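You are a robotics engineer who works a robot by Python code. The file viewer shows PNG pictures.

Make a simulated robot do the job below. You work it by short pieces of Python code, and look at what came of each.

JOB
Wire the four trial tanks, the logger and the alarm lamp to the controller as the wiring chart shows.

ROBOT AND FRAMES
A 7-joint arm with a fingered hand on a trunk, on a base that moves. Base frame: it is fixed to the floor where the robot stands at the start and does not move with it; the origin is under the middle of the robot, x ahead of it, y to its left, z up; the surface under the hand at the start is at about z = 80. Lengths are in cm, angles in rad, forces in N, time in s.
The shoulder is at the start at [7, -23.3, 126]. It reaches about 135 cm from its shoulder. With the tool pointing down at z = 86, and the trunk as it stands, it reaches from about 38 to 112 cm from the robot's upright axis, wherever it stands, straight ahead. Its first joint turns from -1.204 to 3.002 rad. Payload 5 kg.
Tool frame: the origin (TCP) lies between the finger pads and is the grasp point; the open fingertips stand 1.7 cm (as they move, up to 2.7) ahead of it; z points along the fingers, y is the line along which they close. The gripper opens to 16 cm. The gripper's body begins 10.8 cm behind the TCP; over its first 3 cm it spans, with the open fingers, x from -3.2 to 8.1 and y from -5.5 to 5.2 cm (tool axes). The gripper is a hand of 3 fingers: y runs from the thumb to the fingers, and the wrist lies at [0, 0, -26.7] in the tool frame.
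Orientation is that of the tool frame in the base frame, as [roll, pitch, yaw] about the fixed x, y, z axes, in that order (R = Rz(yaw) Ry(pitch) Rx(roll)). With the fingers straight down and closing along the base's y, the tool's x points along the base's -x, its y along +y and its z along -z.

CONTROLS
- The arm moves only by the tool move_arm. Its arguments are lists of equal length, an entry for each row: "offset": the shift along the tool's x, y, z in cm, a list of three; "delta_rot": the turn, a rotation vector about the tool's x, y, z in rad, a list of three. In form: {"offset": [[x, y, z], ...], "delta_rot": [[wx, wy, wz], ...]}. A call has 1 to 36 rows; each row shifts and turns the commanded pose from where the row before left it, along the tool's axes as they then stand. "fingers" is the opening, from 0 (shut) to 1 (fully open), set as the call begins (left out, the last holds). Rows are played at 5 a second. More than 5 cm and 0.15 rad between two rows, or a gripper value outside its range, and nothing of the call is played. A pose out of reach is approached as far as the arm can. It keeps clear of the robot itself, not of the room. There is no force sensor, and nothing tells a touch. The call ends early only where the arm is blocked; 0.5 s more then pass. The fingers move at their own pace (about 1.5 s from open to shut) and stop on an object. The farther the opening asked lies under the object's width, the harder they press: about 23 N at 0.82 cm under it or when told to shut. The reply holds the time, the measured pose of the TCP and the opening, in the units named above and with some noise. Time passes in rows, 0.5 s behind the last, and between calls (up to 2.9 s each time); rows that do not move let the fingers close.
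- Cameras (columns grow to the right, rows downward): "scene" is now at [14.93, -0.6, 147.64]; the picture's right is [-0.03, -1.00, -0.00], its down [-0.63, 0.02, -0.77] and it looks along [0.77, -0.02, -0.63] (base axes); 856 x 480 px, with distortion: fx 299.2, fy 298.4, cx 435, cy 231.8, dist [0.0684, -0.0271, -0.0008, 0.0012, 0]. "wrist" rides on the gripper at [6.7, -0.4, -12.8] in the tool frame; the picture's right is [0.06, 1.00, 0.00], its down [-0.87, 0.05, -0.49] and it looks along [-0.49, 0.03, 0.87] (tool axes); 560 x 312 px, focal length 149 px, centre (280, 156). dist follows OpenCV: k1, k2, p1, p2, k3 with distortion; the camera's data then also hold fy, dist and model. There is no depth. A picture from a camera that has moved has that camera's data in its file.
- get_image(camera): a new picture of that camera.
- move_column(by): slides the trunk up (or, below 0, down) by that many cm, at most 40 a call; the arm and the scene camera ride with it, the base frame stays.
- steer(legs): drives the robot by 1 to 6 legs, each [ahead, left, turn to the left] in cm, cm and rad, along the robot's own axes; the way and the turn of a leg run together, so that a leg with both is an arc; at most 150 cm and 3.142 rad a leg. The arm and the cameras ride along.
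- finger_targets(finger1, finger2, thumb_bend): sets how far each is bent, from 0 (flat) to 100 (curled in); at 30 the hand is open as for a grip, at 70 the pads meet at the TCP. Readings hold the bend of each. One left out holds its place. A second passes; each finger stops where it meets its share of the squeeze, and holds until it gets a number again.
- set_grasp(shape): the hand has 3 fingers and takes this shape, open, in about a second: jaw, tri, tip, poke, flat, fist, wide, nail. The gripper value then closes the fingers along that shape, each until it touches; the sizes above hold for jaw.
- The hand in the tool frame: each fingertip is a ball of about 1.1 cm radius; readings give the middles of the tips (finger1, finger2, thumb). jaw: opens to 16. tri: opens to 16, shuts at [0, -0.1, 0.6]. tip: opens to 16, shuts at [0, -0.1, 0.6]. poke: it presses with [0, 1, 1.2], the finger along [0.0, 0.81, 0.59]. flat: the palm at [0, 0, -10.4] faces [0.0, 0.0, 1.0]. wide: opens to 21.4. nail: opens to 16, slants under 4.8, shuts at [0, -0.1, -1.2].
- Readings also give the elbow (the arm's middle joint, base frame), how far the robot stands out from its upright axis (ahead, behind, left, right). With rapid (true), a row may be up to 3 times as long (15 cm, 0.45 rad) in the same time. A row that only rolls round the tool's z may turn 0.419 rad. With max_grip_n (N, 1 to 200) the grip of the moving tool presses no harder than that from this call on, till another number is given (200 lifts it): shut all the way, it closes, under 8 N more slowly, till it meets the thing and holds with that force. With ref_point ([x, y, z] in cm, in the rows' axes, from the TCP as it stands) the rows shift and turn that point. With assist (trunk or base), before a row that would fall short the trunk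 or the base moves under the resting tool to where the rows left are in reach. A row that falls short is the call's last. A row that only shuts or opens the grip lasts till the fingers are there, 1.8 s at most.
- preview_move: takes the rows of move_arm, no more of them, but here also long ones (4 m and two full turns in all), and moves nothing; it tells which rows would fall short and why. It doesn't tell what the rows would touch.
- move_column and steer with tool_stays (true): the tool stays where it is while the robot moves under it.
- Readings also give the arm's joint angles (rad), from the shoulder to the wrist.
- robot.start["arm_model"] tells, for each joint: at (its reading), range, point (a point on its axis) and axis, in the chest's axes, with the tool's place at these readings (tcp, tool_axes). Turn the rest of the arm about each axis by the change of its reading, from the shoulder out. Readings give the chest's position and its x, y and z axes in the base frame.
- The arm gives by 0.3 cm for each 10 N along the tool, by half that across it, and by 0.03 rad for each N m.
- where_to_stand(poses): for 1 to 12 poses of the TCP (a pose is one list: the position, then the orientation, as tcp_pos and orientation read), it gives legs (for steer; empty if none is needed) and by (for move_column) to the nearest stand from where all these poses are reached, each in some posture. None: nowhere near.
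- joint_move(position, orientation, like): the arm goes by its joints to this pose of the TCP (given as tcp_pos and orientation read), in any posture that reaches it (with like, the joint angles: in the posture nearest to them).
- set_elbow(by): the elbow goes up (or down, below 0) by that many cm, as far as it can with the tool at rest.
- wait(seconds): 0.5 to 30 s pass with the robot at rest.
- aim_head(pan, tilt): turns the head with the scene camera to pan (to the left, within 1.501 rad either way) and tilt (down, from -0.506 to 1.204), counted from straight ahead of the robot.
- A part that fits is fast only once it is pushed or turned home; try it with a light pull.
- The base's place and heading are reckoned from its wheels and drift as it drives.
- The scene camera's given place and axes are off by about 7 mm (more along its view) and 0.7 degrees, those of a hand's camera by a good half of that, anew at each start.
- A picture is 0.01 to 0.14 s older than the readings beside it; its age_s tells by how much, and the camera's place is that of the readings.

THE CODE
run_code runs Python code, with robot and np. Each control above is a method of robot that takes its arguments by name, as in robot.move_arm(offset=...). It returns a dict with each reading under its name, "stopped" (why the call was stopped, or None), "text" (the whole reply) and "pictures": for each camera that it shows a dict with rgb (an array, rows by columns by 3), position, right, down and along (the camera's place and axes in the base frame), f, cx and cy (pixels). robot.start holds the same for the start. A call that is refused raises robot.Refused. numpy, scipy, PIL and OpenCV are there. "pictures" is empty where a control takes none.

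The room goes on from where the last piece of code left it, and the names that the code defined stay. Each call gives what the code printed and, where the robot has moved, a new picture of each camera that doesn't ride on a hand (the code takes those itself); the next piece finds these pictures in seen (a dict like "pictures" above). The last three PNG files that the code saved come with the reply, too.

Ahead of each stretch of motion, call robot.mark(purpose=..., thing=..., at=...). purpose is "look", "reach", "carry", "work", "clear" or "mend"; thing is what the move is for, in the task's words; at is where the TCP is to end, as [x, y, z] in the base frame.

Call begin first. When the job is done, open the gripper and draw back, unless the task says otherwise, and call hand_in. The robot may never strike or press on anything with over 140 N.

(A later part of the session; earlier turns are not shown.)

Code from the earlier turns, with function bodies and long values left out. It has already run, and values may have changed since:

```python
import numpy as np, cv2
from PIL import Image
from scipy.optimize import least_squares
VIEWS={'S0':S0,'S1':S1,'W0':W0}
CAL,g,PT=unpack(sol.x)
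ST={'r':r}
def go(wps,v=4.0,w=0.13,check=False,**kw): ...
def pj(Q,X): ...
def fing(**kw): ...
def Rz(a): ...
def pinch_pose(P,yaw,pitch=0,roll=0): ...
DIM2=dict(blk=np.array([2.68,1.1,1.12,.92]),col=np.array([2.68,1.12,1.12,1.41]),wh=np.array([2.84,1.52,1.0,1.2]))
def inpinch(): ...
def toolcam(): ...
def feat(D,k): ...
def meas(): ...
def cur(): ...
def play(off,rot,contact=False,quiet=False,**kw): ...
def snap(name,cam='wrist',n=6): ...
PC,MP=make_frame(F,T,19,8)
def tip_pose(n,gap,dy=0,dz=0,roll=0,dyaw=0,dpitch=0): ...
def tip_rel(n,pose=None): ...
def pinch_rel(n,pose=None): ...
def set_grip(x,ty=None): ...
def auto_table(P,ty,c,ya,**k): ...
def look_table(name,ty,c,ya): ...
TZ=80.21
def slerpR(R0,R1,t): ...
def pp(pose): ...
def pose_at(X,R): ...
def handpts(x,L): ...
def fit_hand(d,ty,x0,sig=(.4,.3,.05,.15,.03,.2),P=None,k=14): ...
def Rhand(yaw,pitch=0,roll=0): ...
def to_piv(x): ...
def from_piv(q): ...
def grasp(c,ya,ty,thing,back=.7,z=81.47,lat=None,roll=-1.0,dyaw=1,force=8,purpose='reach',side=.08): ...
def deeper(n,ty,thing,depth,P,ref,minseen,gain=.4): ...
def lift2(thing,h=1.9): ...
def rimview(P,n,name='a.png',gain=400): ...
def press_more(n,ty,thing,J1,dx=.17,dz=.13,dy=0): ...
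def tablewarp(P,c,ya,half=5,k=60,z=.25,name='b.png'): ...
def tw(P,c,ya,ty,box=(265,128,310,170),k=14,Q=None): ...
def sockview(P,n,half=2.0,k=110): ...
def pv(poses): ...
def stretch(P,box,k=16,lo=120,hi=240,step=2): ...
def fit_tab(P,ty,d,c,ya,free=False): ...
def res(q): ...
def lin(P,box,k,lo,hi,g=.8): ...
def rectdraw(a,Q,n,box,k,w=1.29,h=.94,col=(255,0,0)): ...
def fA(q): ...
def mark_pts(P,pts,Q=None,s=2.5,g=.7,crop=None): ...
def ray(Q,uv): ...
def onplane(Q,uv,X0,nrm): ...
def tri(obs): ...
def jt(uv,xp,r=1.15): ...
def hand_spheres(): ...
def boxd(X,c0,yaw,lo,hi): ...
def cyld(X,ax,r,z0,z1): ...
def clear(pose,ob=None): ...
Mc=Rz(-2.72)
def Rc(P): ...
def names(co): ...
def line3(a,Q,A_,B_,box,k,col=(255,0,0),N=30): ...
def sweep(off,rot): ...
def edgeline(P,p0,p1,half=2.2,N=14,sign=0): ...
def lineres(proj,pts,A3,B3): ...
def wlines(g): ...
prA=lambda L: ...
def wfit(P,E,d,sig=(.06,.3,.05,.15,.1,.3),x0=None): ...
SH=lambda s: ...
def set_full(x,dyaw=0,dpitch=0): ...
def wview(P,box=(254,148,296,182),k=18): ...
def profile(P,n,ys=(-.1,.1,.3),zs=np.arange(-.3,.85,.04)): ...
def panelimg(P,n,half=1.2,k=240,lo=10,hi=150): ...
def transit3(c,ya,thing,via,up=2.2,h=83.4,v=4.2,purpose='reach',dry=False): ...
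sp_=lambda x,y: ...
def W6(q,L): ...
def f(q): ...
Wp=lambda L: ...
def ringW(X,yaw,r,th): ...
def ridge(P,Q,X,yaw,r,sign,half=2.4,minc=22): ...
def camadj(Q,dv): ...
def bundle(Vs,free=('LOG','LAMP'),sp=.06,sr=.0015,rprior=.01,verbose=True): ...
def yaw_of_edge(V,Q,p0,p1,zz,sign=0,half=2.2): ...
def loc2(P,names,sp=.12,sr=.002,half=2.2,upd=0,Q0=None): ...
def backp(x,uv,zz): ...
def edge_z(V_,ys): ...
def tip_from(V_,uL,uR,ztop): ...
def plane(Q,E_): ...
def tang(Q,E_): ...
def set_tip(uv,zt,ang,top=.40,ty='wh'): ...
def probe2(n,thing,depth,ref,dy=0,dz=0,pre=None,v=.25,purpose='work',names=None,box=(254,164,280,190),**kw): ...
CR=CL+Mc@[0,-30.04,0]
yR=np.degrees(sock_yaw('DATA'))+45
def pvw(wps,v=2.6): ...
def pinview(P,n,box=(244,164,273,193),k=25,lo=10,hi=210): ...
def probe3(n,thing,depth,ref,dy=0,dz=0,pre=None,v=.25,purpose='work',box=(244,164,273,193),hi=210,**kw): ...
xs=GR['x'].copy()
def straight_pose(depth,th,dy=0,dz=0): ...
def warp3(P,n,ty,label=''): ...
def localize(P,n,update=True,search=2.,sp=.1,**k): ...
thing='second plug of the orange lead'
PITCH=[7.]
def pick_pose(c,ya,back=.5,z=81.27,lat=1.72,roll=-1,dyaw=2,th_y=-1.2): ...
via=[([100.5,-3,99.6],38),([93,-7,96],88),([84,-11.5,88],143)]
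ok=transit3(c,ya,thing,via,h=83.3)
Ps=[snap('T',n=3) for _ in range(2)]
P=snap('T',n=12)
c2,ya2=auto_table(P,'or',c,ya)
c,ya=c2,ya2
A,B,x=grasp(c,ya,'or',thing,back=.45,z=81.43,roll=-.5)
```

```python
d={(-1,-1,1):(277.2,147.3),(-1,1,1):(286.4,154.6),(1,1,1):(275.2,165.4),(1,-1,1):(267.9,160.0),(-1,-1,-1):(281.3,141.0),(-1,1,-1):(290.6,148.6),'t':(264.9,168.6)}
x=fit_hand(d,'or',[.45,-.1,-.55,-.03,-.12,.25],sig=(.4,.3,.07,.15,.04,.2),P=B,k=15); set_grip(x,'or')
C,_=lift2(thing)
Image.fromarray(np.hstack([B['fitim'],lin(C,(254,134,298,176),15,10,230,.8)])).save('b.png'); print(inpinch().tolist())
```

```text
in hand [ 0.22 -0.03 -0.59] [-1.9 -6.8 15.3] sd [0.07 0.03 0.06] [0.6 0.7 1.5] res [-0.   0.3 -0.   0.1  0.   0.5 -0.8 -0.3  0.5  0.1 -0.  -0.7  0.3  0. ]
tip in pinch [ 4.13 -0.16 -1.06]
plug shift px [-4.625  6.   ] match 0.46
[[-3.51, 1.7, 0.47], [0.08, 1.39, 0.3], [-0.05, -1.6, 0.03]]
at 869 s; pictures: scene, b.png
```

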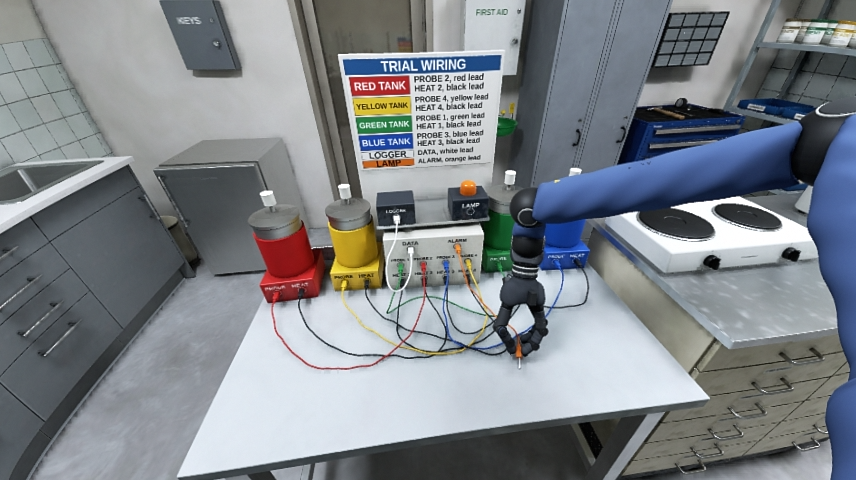

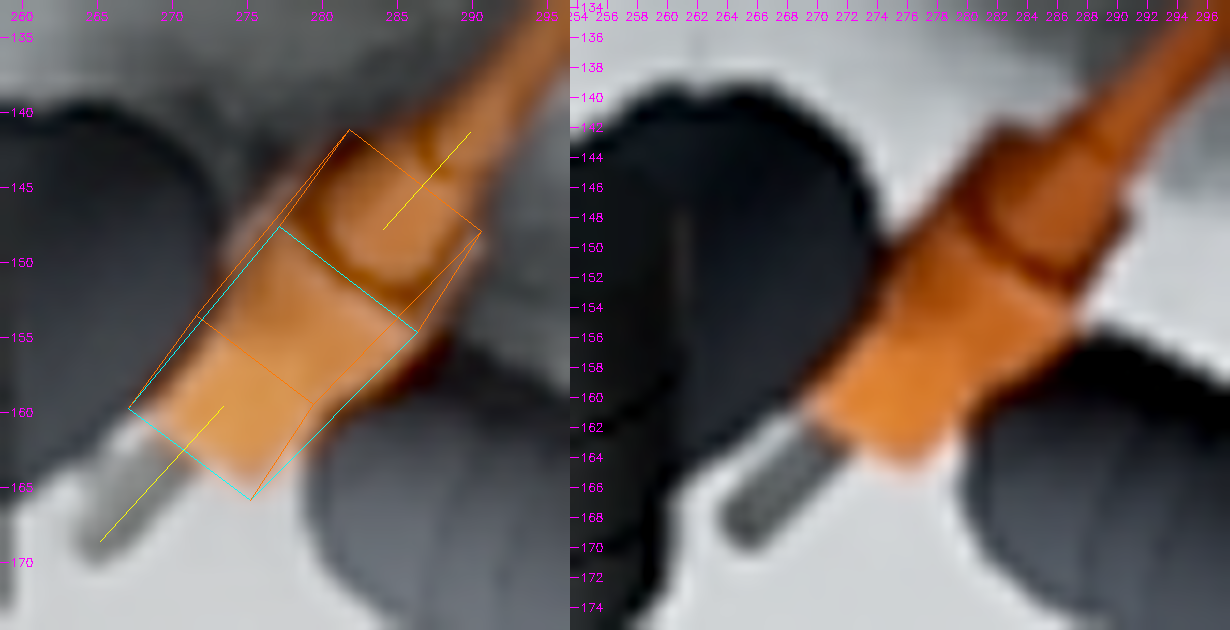

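```python
RcorR=Rhand(yR,5,-.5); RpR=RcorR@MP; aR=RpR[:,0]*[1,1,0]
t=inpinch(); midt=(t[1]+t[2])/2*[1,1,0]
XhR=CR+Mc@[.15,.15,0]-RpR@midt-.35*aR; XhR[2]=102.25
wps=[pose_at([83,-10.3,89],Rhand(141,7)),pose_at([89,-8.3,96],Rhand(106,7)),pose_at([97,-9.5,101],Rhand(73,7)),pose_at([104.5,-12,102.7],Rhand(50,6)),pose_at(XhR,RcorR)+(1.8,)]
off,rot,ok,t_=pvw(wps,v=3.4); print(len(off),t_,sweep(off,rot)[-5:])
if ok:
    robot.mark(purpose='carry',thing=thing+', seating it in the grip on the way',at=wps[-1][0].round(1).tolist()); play(off,rot)
    P=snap('cR2',n=10); loc2(P,['LAMP'],sp=.1); print(pp(cur()).round(2),pp(P['true']).round(2),np.mean([pp(meas()) for _ in range(4)],0).round(2),inpinch().tolist())
    Image.fromarray(mark_pts(P,{'CR':CR,'b':CR-[0,0,8],'LAMP':PT['LAMP'],'AL':PT['ALARM']})).save('a.png')
    Image.fromarray(np.hstack([lin(p_,(252,134,296,180),15,10,230,.8) for p_ in (C,P)])).save('b.png')
```

```text
19 every row is in reach
fingertips at the last pose, as now bent (base frame): [[105.0, -10.8, 102.5], [107.9, - [(9.0, 3.6), (9.0, 1.9), (9.0, 1.6), (2.3, 1.4), (1.6, 1.2)]
t 873.2 meas-cmd [-0.1   0.19 -0.04] [-0.2 -0.1  0.2] tcp [108.4  -10.44 102.47] tips [[1.49, 2.89, -1.02], [-1.45, 1.28, 0.32], [-0.07, -1.38, 0.52]] w 3.26 
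rings [('LAMP', 48, 0.11)] seen-cmd [-0.02 -0.06 -0.05] [ 0.  0. -0.]
[108.77  -9.62 102.21] [108.75  -9.68 102.16] [108.76  -9.61 102.21] [[-3.51, 1.7, 0.47], [0.08, 1.39, 0.3], [-0.05, -1.6, 0.03]]
at 873 s; pictures: scene, a.png, b.png
```

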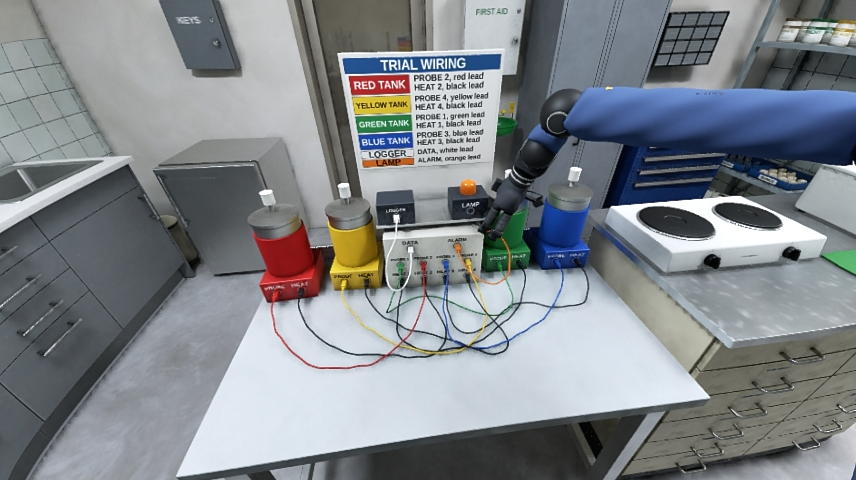

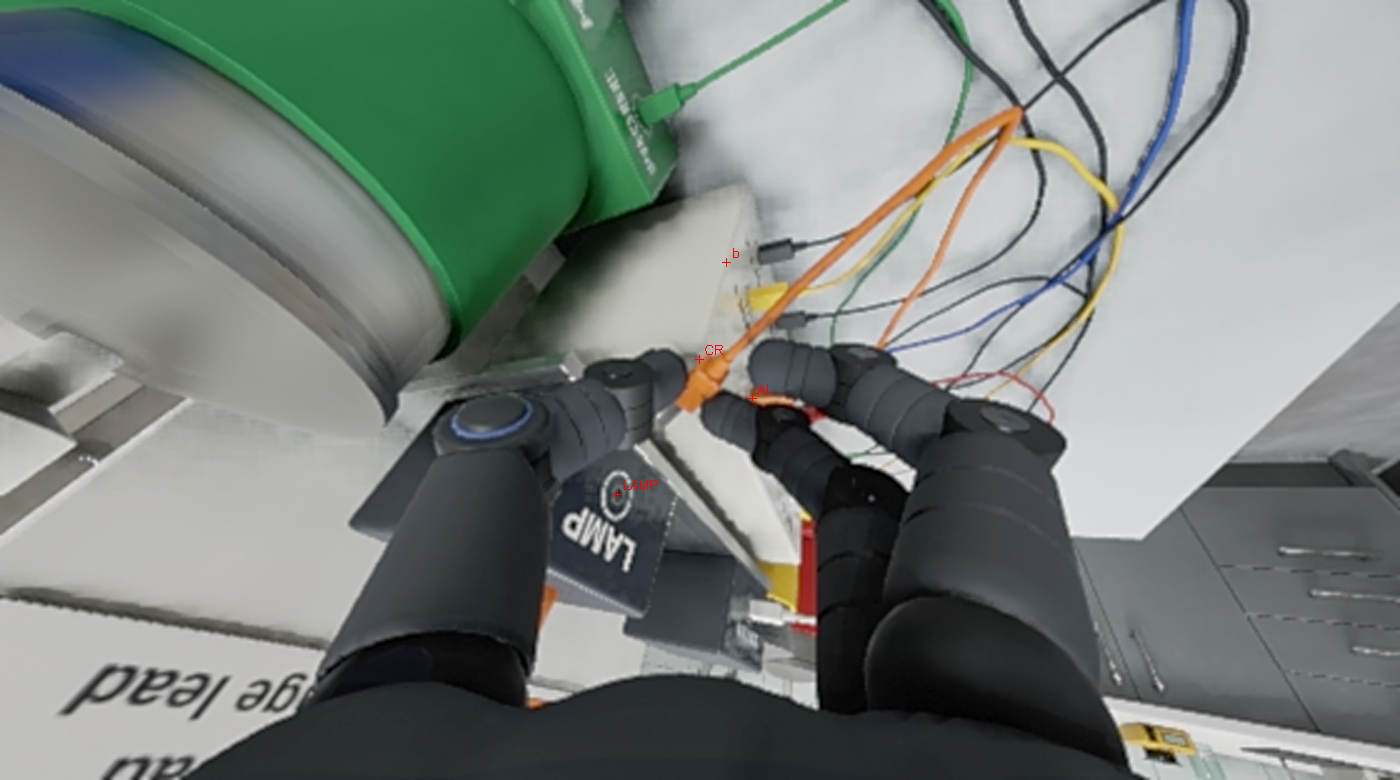

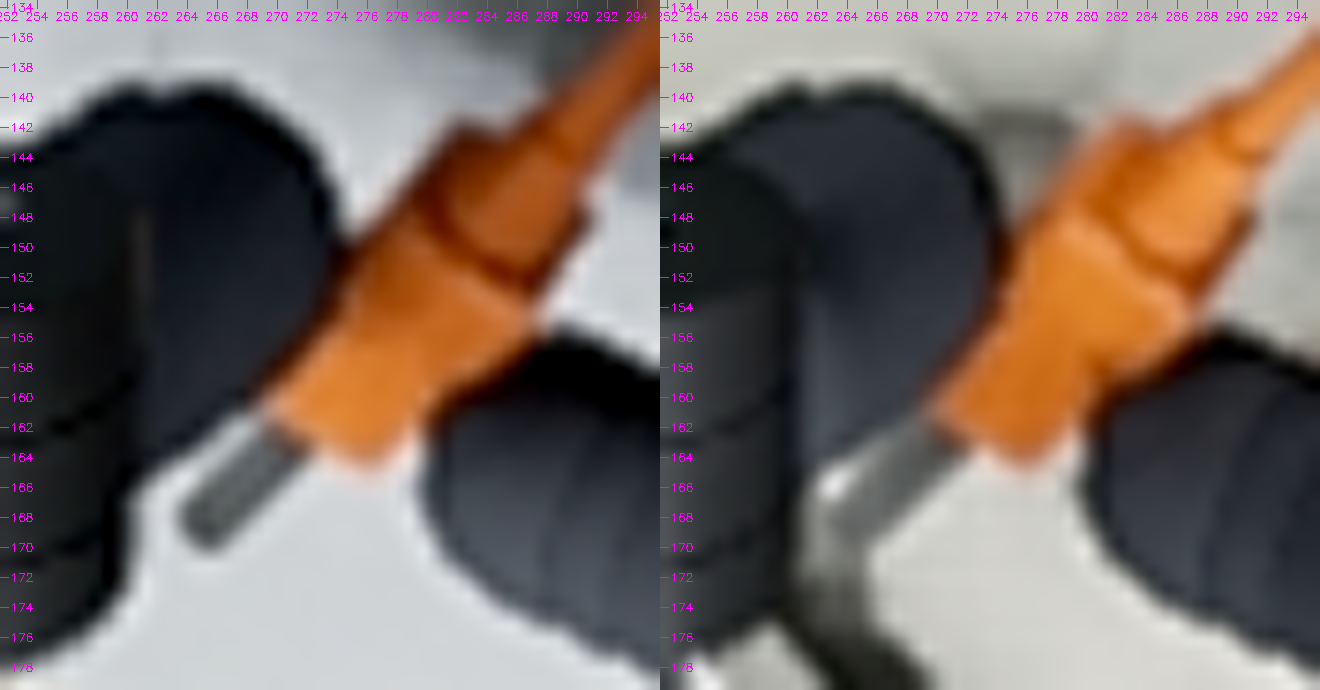

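```python
ST['cmd']=(cur()[0]+.5*(P['true'][0]-cur()[0]),cur()[1])
M1=CR+Mc@[.19,.17,0]-RpR@midt; M1[2]=0
robot.mark(purpose='carry',thing=thing+', seating it in the grip on the way',at=pose_at(M1+[0,0,100.55],RcorR)[0].round(1).tolist())
go([pose_at(M1+[0,0,101.6],RcorR)+(.45,),pose_at(M1+[0,0,100.55],RcorR)+(.22,)],contact=True)
P1=snap('AnR',n=14); loc2(P1,['LAMP'],sp=.12); print(inpinch().tolist(),'pinch cmd',pp(cur()).round(2),'seen',pp(P1['true']).round(2),'meas',np.mean([pp(meas()) for _ in range(6)],0).round(2))
Image.fromarray(np.hstack([lin(p_,(250,138,294,186),15,10,230,.8) for p_ in (P,P1)])).save('b.png')
```

```text
t 875.2 meas-cmd [ 0.08 -0.02  0.07] [-0.1 -0.3  0.2] tcp [108.79 -10.37 100.81] tips [[1.49, 2.89, -1.02], [-1.45, 1.22, 0.28], [0.04, -1.56, 0.51]] w 3.36 
rings [('LAMP', 48, 0.1)] seen-cmd [-0.05 -0.14  0.06] [0. 0. 0.]
[[-3.51, 1.7, 0.47], [0.09, 1.33, 0.34], [-0.09, -1.81, 0.03]] pinch cmd [109.16  -9.55 100.55] seen [109.11  -9.69 100.61] meas [109.24  -9.56 100.62]
at 875 s; pictures: scene, b.png
```

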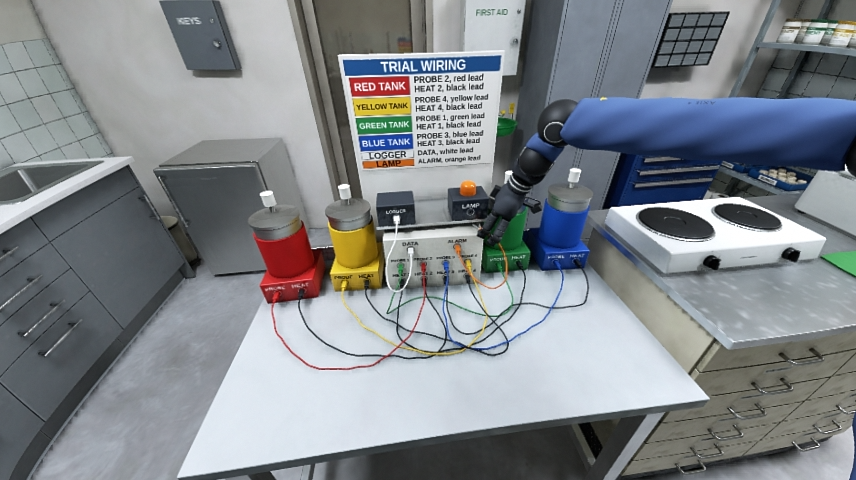

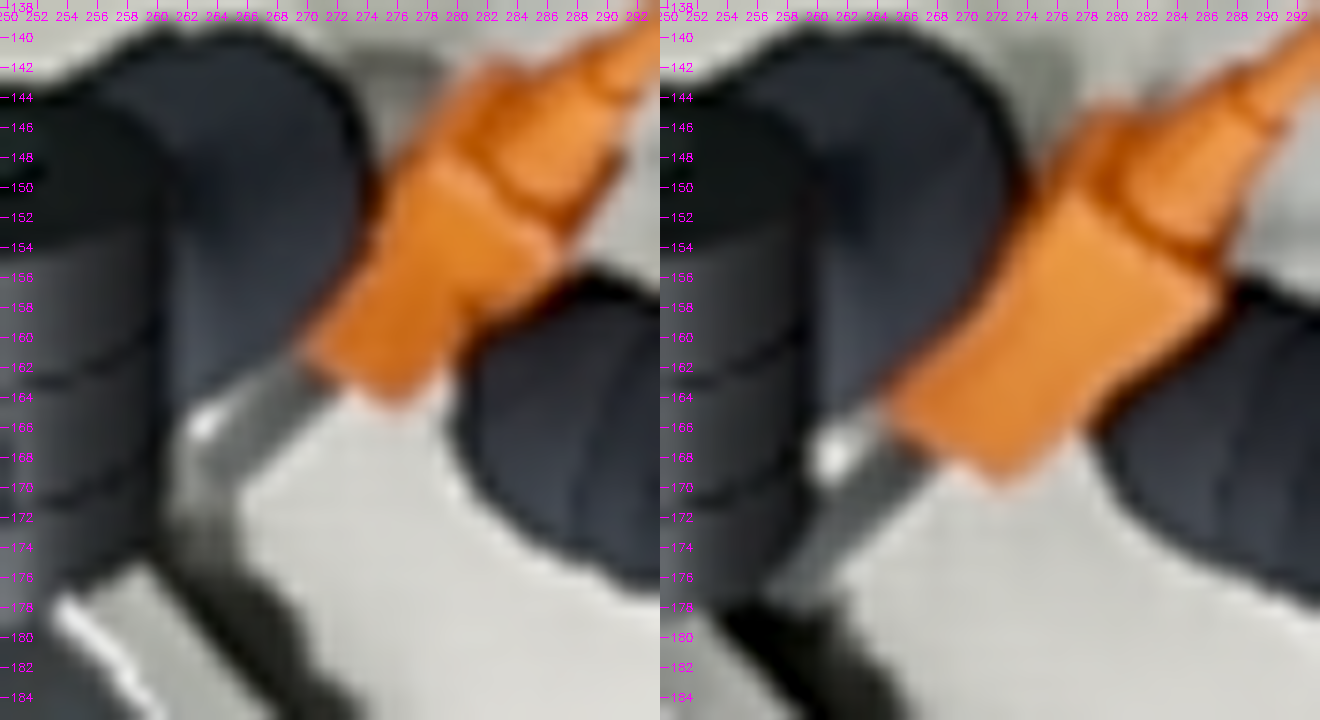

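```python
d={(-1,-1,1):(277.0,150.3),(-1,1,1):(287.2,157.0),(1,1,1):(272.4,170.2),(1,-1,1):(263.7,164.8),(-1,-1,-1):(279.2,144.0),'t':(258.5,176.3)}
x1=fit_hand(d,'or',[.3,-.2,0,-.08,.05,.1],sig=(.1,.3,.15,.15,.2,.2),P=P1,k=15); set_grip(x1)
p,R=P1['true']; print(((p+handpts(x1,[[a_,0,-.55] for a_ in (-.7,0,.5,1.34)])@R.T-CR)@Mc).round(2))
X4=pp(cur())-.35*aR; X4[2]=101.1
robot.mark(purpose='carry',thing=thing+', firming the grip',at=pose_at(X4,RcorR)[0].round(1).tolist())
go([pose_at(X4,RcorR)+(.3,)],contact=True,max_grip_n=200); fing(finger2=73,thumb_bend=70)
F=snap('AnR2',n=20); loc2(F,['LAMP'],sp=.1); print(inpinch().tolist())
Image.fromarray(np.hstack([P1['fitim'],lin(F,(250,140,294,182),15,10,230,.8)])).save('b.png')
```

```text
in hand [ 0.29 -0.19 -0.02] [-7.6  4.9  5.9] sd [0.08 0.03 0.07] [0.6 0.8 1.9] res [ 0.2  0.  -0.4 -0.3  0.1  0.4 -0.   0.3  0.2 -0.1 -0.  -0.3]
tip in pinch [ 4.19 -0.71  0.32]
[[-0.1  -0.15 -0.24]
 [ 0.45  0.27 -0.12]
 [ 0.84  0.57 -0.03]
 [ 1.5   1.07  0.11]]
t 876.2 meas-cmd [ 0.03 -0.03  0.04] [-0.1 -0.2  0.1] tcp [108.53 -10.6  101.36] tips [[1.49, 2.89, -1.02], [-1.52, 1.38, 0.27], [0.04, -1.3, 0.38]] w 3.2 
t 877.8 bend [66.0, 71.0, 69.0] tips [[1.49, 2.89, -1.02], [-1.46, 0.9, 0.42], [0.06, -1.67, 0.45]] d 2.99 
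rings [('LAMP', 48, 0.08)] seen-cmd [-0.   -0.04 -0.1 ] [-0.  0. -0.]
[[-3.51, 1.7, 0.47], [0.27, 1.04, 0.25], [-0.08, -1.92, 0.1]]
at 878 s; pictures: scene, b.png
```

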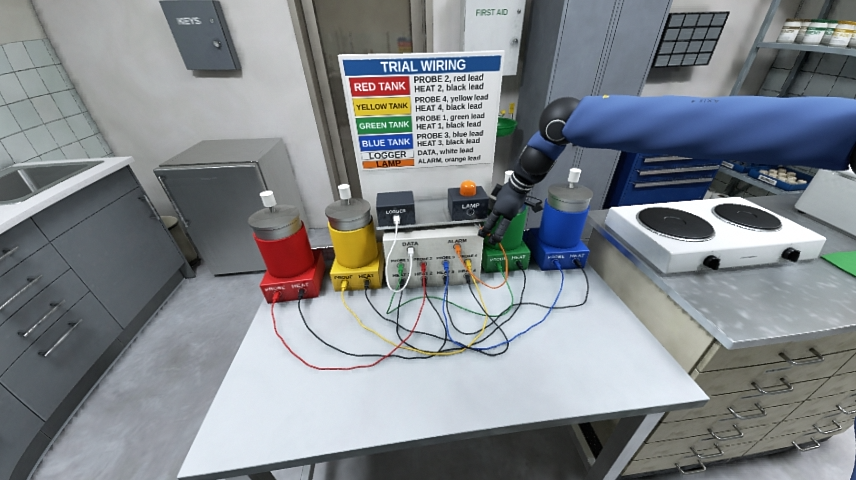

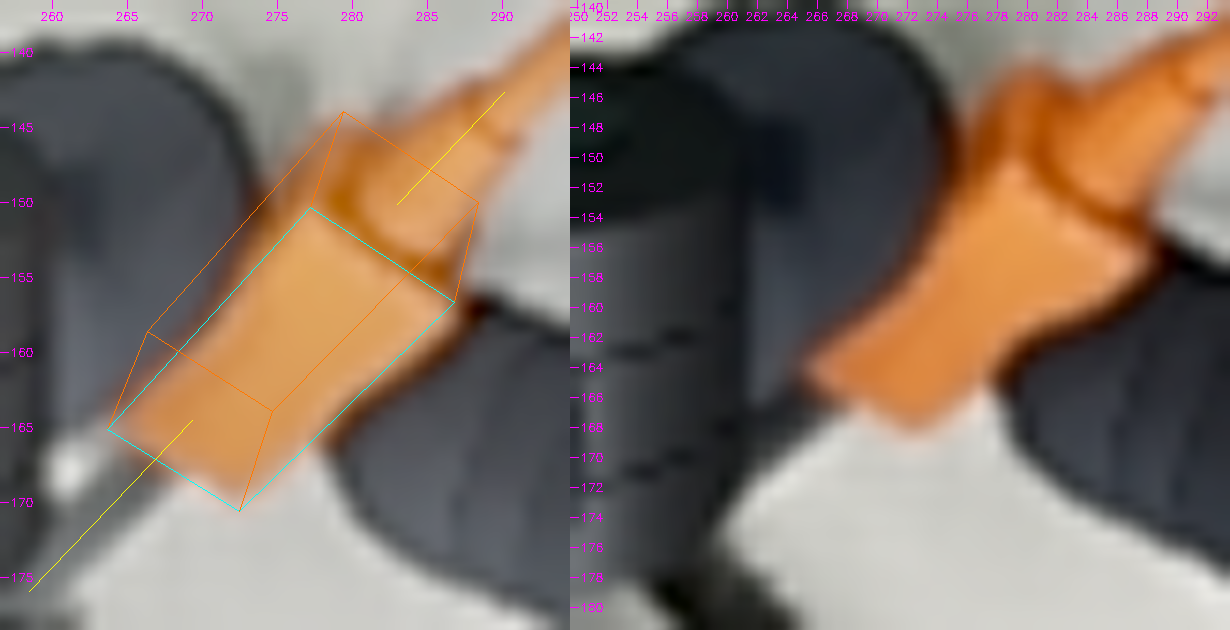

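```python
F=snap('AnR2',n=30); loc2(F,['LAMP'],sp=.1)
Image.fromarray(np.hstack([lin(p_,(254,139,295,180),19,10,230,.9) for p_ in (P1,F)])).save('b.png')
Image.fromarray(np.hstack([lin(F,(250,160,274,184),30,0,110,.7),lin(VIEWS['ALb'],(250,160,274,184),30,0,160,.7)])).save('a.png')
```

```text
rings [('LAMP', 48, 0.09)] seen-cmd [-0.   -0.04 -0.1 ] [-0.  0. -0.]
at 878 s; pictures: b.png, a.png
```

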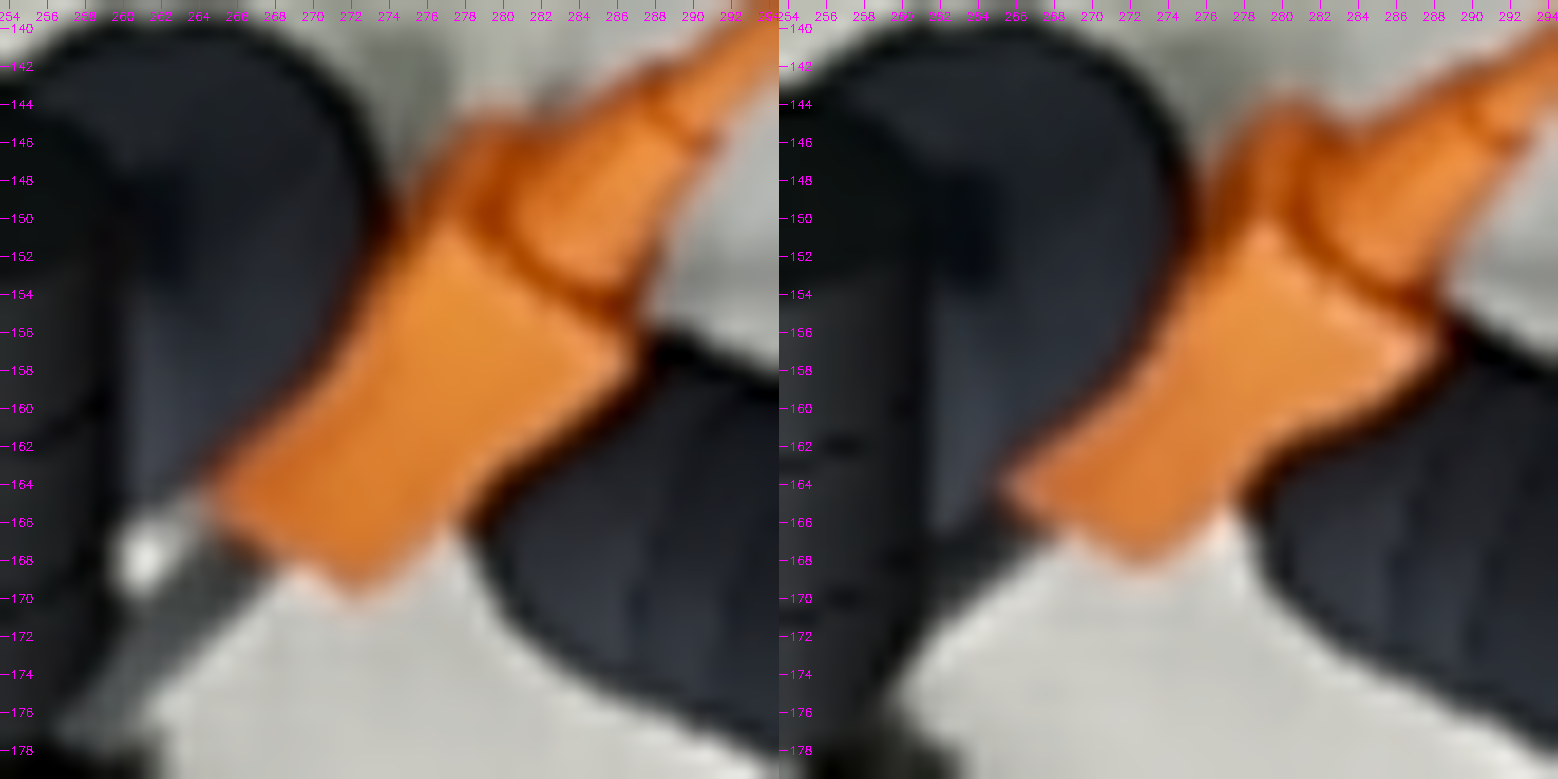

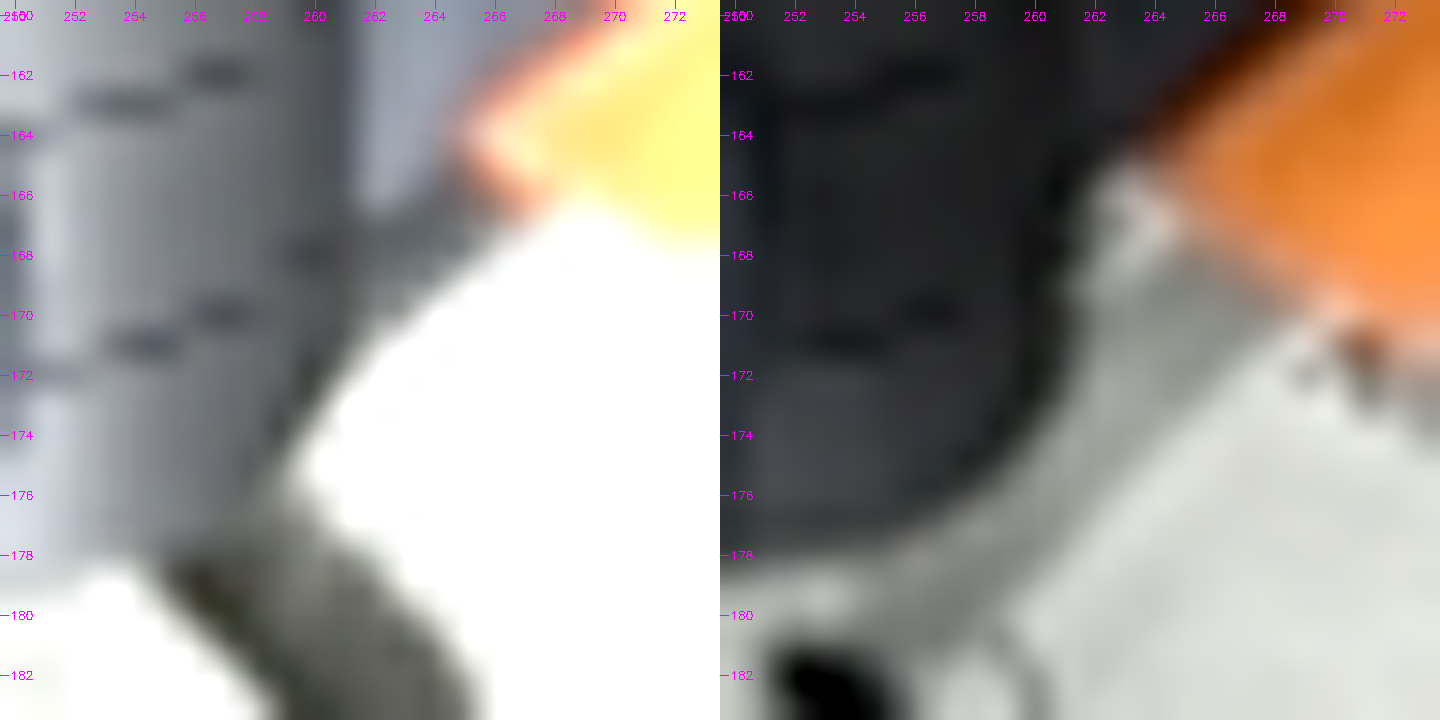

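```python
KEYS=[(1,-1,1),(1,1,1),(-1,-1,1),(-1,1,1),(-1,-1,-1),'r']; L6=np.array([feat(DIM2['or'],k_) for k_ in KEYS]); TCm=toolcam()
U1=np.array([(264.2,164.2),(272.2,170.3),(277.0,150.2),(287.3,157.2),(279.7,143.8),(289.2,144.9)])
UF=np.array([(264.9,163.7),(272.7,168.9),(279.0,149.8),(288.7,156.6),(280.2,143.3),(290.9,145.0)])
e1=edgeline(P1,(267.8,169.2),(262.5,174.3),half=1.6,N=12); eF=edgeline(F,(267.3,167.4),(262.3,171.0),half=1.6,N=12); eb=edgeline(VIEWS['ALb'],(267.5,171),(262,177),half=1.6,N=12)
def pindist(x,E_):
    # signed 3-D distance (cm) of the edge rays from the pin's axis
    a,b=handpts(x,[[1.34,0,0],[3.9,0,0]]); t=(b-a)/np.linalg.norm(b-a); out=[]
    for u in E_:
        o,d_=ray(TCm,u); nn=np.cross(t,d_); nn/=np.linalg.norm(nn); out.append((o-a)@nn)
    return np.array(out)
print('P1',pindist(x1,e1).round(2),'\nALb',pindist(xs,eb).round(2))
r1=U1-pj(TCm,handpts(x1,L6)); print(r1.round(1)); k1=np.polyfit(np.arange(12),pindist(x1,e1),1); rad=np.polyval(k1,np.arange(12)*.85)
q1=to_piv(x1)
def f(q):
    x=from_piv(q); return np.r_[((pj(TCm,handpts(x,L6))+r1-UF)/.3).ravel(),(pindist(x,eF)-rad)/.02/2,(q-q1-[0,0,-.08,0,0,0])/np.array([.05,.2,.07,.2,.1,.2])]
s=least_squares(f,q1); xF=from_piv(s.x); C_=np.linalg.inv(s.jac.T@s.jac); print(xF[:3].round(2),np.degrees(xF[3:]).round(1),'piv',(s.x-q1)[:3].round(2),'res',(s.fun[:12]*.3).round(1),(s.fun[12:24]*.04).round(2))
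sm=np.random.multivariate_normal(s.x,C_,300); T_=np.array([(handpts(from_piv(q),[feat(DIM2['or'],'t')])[0]-PC)@MP for q in sm]); print('tip',T_.mean(0).round(2),T_.std(0).round(2))
set_grip(xF,'or'); n='LAMP'
for g_ in (1,-.4,-1.0,-1.8): tg=tip_pose(n,g_); print(g_,pinch_rel(n,tg),clear(tg))
print(pj(TCm,handpts(xF,[feat(DIM2['or'],'t')])))
```

```text
edge mid [265.24 171.85] angle 135.6 rms 0.03
edge mid [264.96 169.42] angle 140.1 rms 0.06
edge mid [264.71 173.96] angle 134.3 rms 0.04
P1 [0.25 0.25 0.25 0.24 0.25 0.24 0.24 0.24 0.24 0.24 0.23 0.22] 
ALb [0.31 0.31 0.3  0.29 0.29 0.28 0.28 0.28 0.27 0.27 0.27 0.27]
[[ 0.5 -0.9]
 [-0.3 -0.3]
 [-0.2 -0.1]
 [ 0.5  0.5]
 [ 0.3 -0.1]
 [-0.9  2.2]]
[ 0.28 -0.19 -0.16] [-11.7   4.7  -2.4] piv [-0.02  0.02 -0.14] res [-0.3 -0.3 -0.3 -0.2 -0.   0.5  0.1  0.   0.1 -0.2  0.1 -0.2] [ 0.   -0.01 -0.01 -0.01 -0.01 -0.01 -0.02 -0.02 -0.01 -0.    0.   -0.01]
tip [ 4.12 -0.98  0.17] [0.04 0.04 0.07]
tip in pinch [ 4.12 -0.98  0.16]
1 [-5.23  0.13  0.19] {}
-0.4 [-3.83  0.13  0.19] {'lamp': (np.float64(1.35), 'th2')}
-1.0 [-3.23  0.13  0.19] {'lamp': (np.float64(0.84), 'th1')}
-1.8 [-2.43  0.13  0.19] {'lamp': (np.float64(0.08), 'th1')}
[[256.928 173.859]]
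at 878 s; pictures: none, as the robot has not moved
```

```python
xF2=xF.copy(); xF2[1]-=.03; xF2[3]-=np.radians(.2); set_grip(xF2,'or'); xs2=xF2.copy()
X0=pp(cur()); tg=tip_pose(n,1.0)
wps=[pose_at(X0+[-.7,-.2,.8],RcorR)+(.8,),pose_at([107.3,-8.4,103.9],slerpR(RcorR,tg[1],.6)),tip_pose(n,1.8,dz=-.1,dy=-.25),tg+(.8,)]
off,rot,ok,t_=pvw(wps,v=2.0); print(len(off),t_,sweep(off,rot))
if ok:
    robot.mark(purpose='carry',thing=thing,at=tg[0].round(1).tolist()); play(off,rot)
    P=snap('LAa',n=24); loc2(P,['LAMP','ALARM','DATA','LOG']); print(tip_rel(n,P['true']),inpinch().tolist())
    Image.fromarray(mark_pts(P,{'LAMP':PT['LAMP'],'AL':PT['ALARM'],'LOG':PT['LOG']})).save('a.png')
    Image.fromarray(np.hstack([lin(P,(254,139,295,180),18,10,230,.9),cv2.resize(pinview(P,n,(242,160,273,191),24,0,150)[1],(738,738))])).save('b.png')
```

```text
tip in pinch [ 4.12 -1.02  0.16]
8 every row is in reach
fingertips at the last pose, as now bent (base frame): [[104.7, -5.4, 106.3], [108.4, -5 [(1.1, 1.0), (1.6, 1.4), (2.1, 1.7), (9.0, 2.1), (9.0, 2.2), (9.0, 2.0), (9.0, 1.6), (9.0, 1.2)]
t 880.3 meas-cmd [-0.03 -0.15 -0.16] [-0.1  0.2 -0. ] tcp [107.74  -6.96 105.69] tips [[1.49, 2.89, -1.02], [-1.5, 1.21, 0.5], [0.02, -1.29, 0.45]] w 3.15 
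rings [('LAMP', 29, 0.09)] seen-cmd [-0.01 -0.09 -0.1 ] [-0.  0. -0.]
(array([-1.03, -0.19, -0.21]), array([-0. , -0.1, -0. ])) [[-3.51, 1.7, 0.47], [0.21, 1.34, 0.15], [-0.19, -1.55, 0.06]]
at 880 s; pictures: scene, a.png, b.png
```

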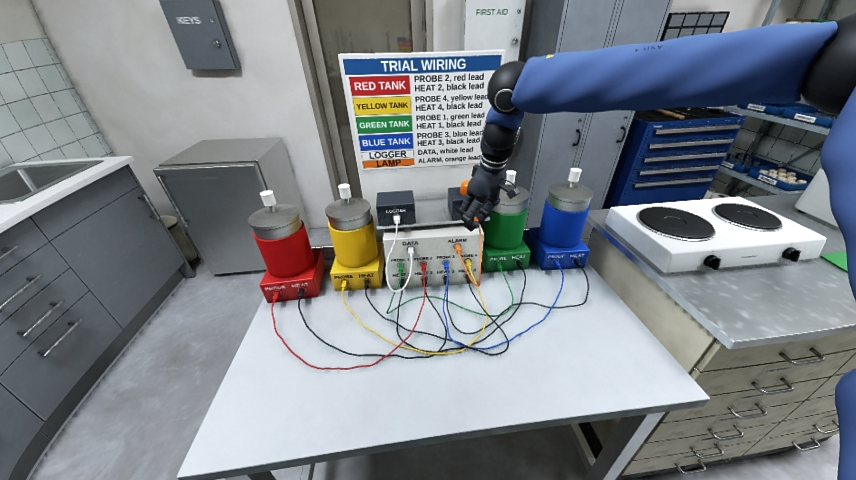

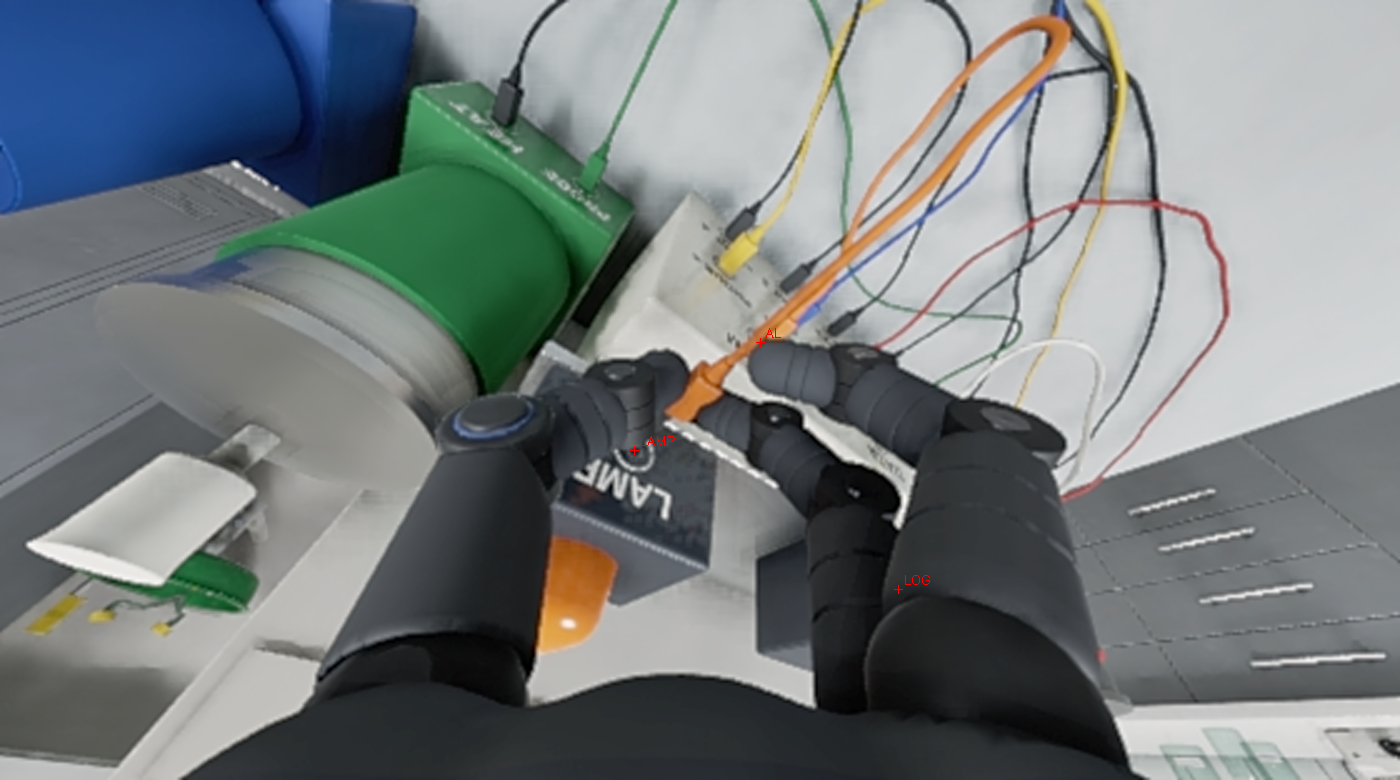

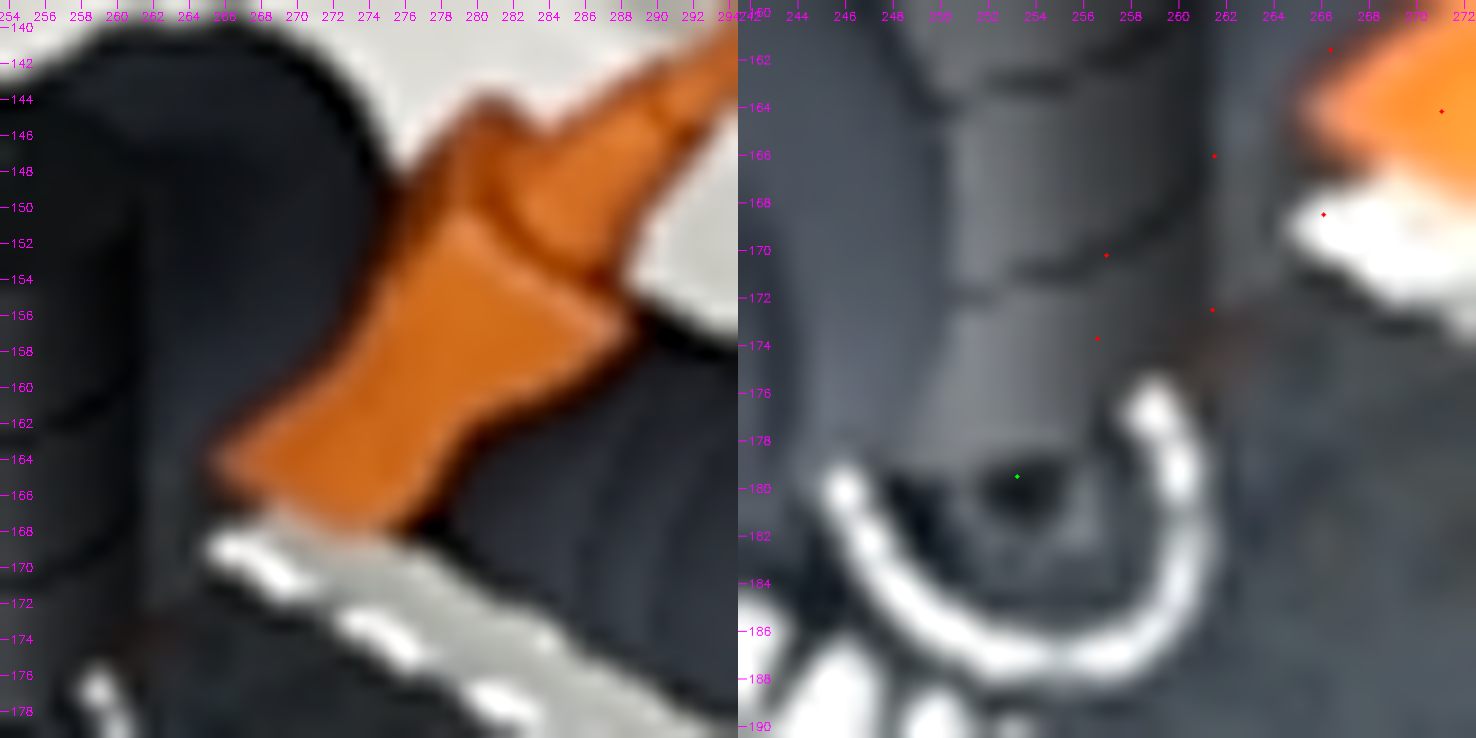

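```python
Vs2=[VIEWS['cH2'],VIEWS['LOGa'],VIEWS['LOGb'],VIEWS['LOGp3'],VIEWS['cR'],VIEWS['cR2'],F,P]
old=PT['LAMP'].copy(); _ridge=ridge
def ridge(P_,Q,X,yaw,r,sign,half=2.4,minc=22):
    o=_ridge(P_,Q,X,yaw,r,sign,half,minc)
    if sign<0 and any(P_ is v for v in Vs2[4:]): return []      # controller rings are hidden or grazing in these views
    if np.allclose(X,PT['LOG']) and any(P_ is v for v in Vs2[4:]): return []
    return o
z,QQ=bundle(Vs2,sp=.08); ridge=_ridge
print('old',old.round(2),'new',z[3:6].round(2))
Qn=QQ[-1]; print('camera now rel LAMP (bundle)',(np.array(Qn['position'])-z[3:6]).round(2),'loc2',(np.array(P['Q']['position'])-old).round(2))
```

```text
LOG [113.64  15.58 105.3 ] [0.03 0.02 0.03] LAMP [113.61  -6.4  105.28] [0.03 0.03 0.02] yaw 0.0±0.3 r 1.043±0.004
[(0, 'LOG', 48, 0.13), (0, 'LAMP', 36, 0.21), (0, 'DATA', 29, 0.18), (0, 'ALARM', 25, 0.64), (1, 'LOG', 29, 0.18), (1, 'LAMP', 47, 0.22), (1, 'DATA', 30, 0.2), (1, 'ALARM', 48, 0.12), (2, 'LOG', 26, 0.28), (2, 'LAMP', 27, 0.2), (2, 'DATA', 30, 0.18), (2, 'ALARM', 48, 0.12), (3, 'LAMP', 41, 0.21), (3, 'DATA', 31, 0.19), (3, 'ALARM', 48, 0.1), (4, 'LAMP', 48, 0.12), (5, 'LAMP', 48, 0.13), (6, 'LAMP', 48, 0.14), (7, 'LAMP', 29, 0.12)]
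[[ 0.11  0.08 -0.01  0.02  0.01 -0.02]
 [-0.01  0.17  0.11  0.04 -0.03 -0.03]
 [-0.02 -0.01  0.01  0.09 -0.02 -0.13]
 [ 0.01  0.03 -0.08  0.06  0.04 -0.06]
 [-0.03  0.   -0.01 -0.    0.01  0.01]
 [ 0.01 -0.    0.05  0.01 -0.01 -0.  ]
 [-0.03  0.   -0.09 -0.02  0.02  0.01]
 [-0.04  0.08 -0.02  0.01  0.01  0.02]]
old [113.68  -6.49 105.23] new [113.61  -6.4  105.28]
camera now rel LAMP (bundle) [-14.43  -5.63  11.23] loc2 [-14.46  -5.64  11.2 ]
at 880 s; pictures: none, as the robot has not moved
```

```python
PT['LAMP']=z[3:6].copy(); loc2(P,['LAMP'],sp=.1); print(tip_rel(n,P['true']))
ST['cmd']=(cur()[0]+.9*(P['true'][0]-cur()[0]),cur()[1])
tg=tip_pose(n,.45); robot.mark(purpose='carry',thing=thing,at=tg[0].round(1).tolist())
go([tip_pose(n,.8)+(.3,),tg+(.3,)],v=.3,w=.05,contact=True)
Pb=snap('LAb',n=30); loc2(Pb,['LAMP'],sp=.1); print(tip_rel(n,Pb['true']),np.mean([tip_rel(n,meas())[0] for _ in range(5)],0).round(2),inpinch().tolist())
a,b=pinview(Pb,n,(244,160,273,189),25,0,150); Image.fromarray(np.hstack([b,cv2.resize(panelimg(Pb,n,lo=0,hi=150),(725,725))])).save('a.png')
Image.fromarray(np.hstack([lin(V_,(254,139,295,180),16,10,230,.9) for V_ in (F,Pb)])).save('b.png')
```

```text
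rings [('LAMP', 29, 0.1)] seen-cmd [-0.05  0.01 -0.06] [-0.  0.  0.]
(array([-1.  , -0.18, -0.23]), array([-0. , -0.1, -0. ]))
t 881.1 meas-cmd [0.06 0.13 0.2 ] [-0.   0.2  0.1] tcp [108.24  -6.77 105.85] tips [[1.49, 2.89, -1.02], [-1.5, 1.21, 0.5], [0.02, -1.29, 0.45]] w 3.15 
rings [('LAMP', 19, 0.08)] seen-cmd [0.   0.14 0.11] [ 0. -0.  0.]
(array([-0.45,  0.14,  0.11]), array([0., 0., 0.])) [-0.4   0.14  0.19] [[-3.51, 1.7, 0.47], [0.21, 1.34, 0.15], [-0.19, -1.55, 0.06]]
at 881 s; pictures: scene, a.png, b.png
```

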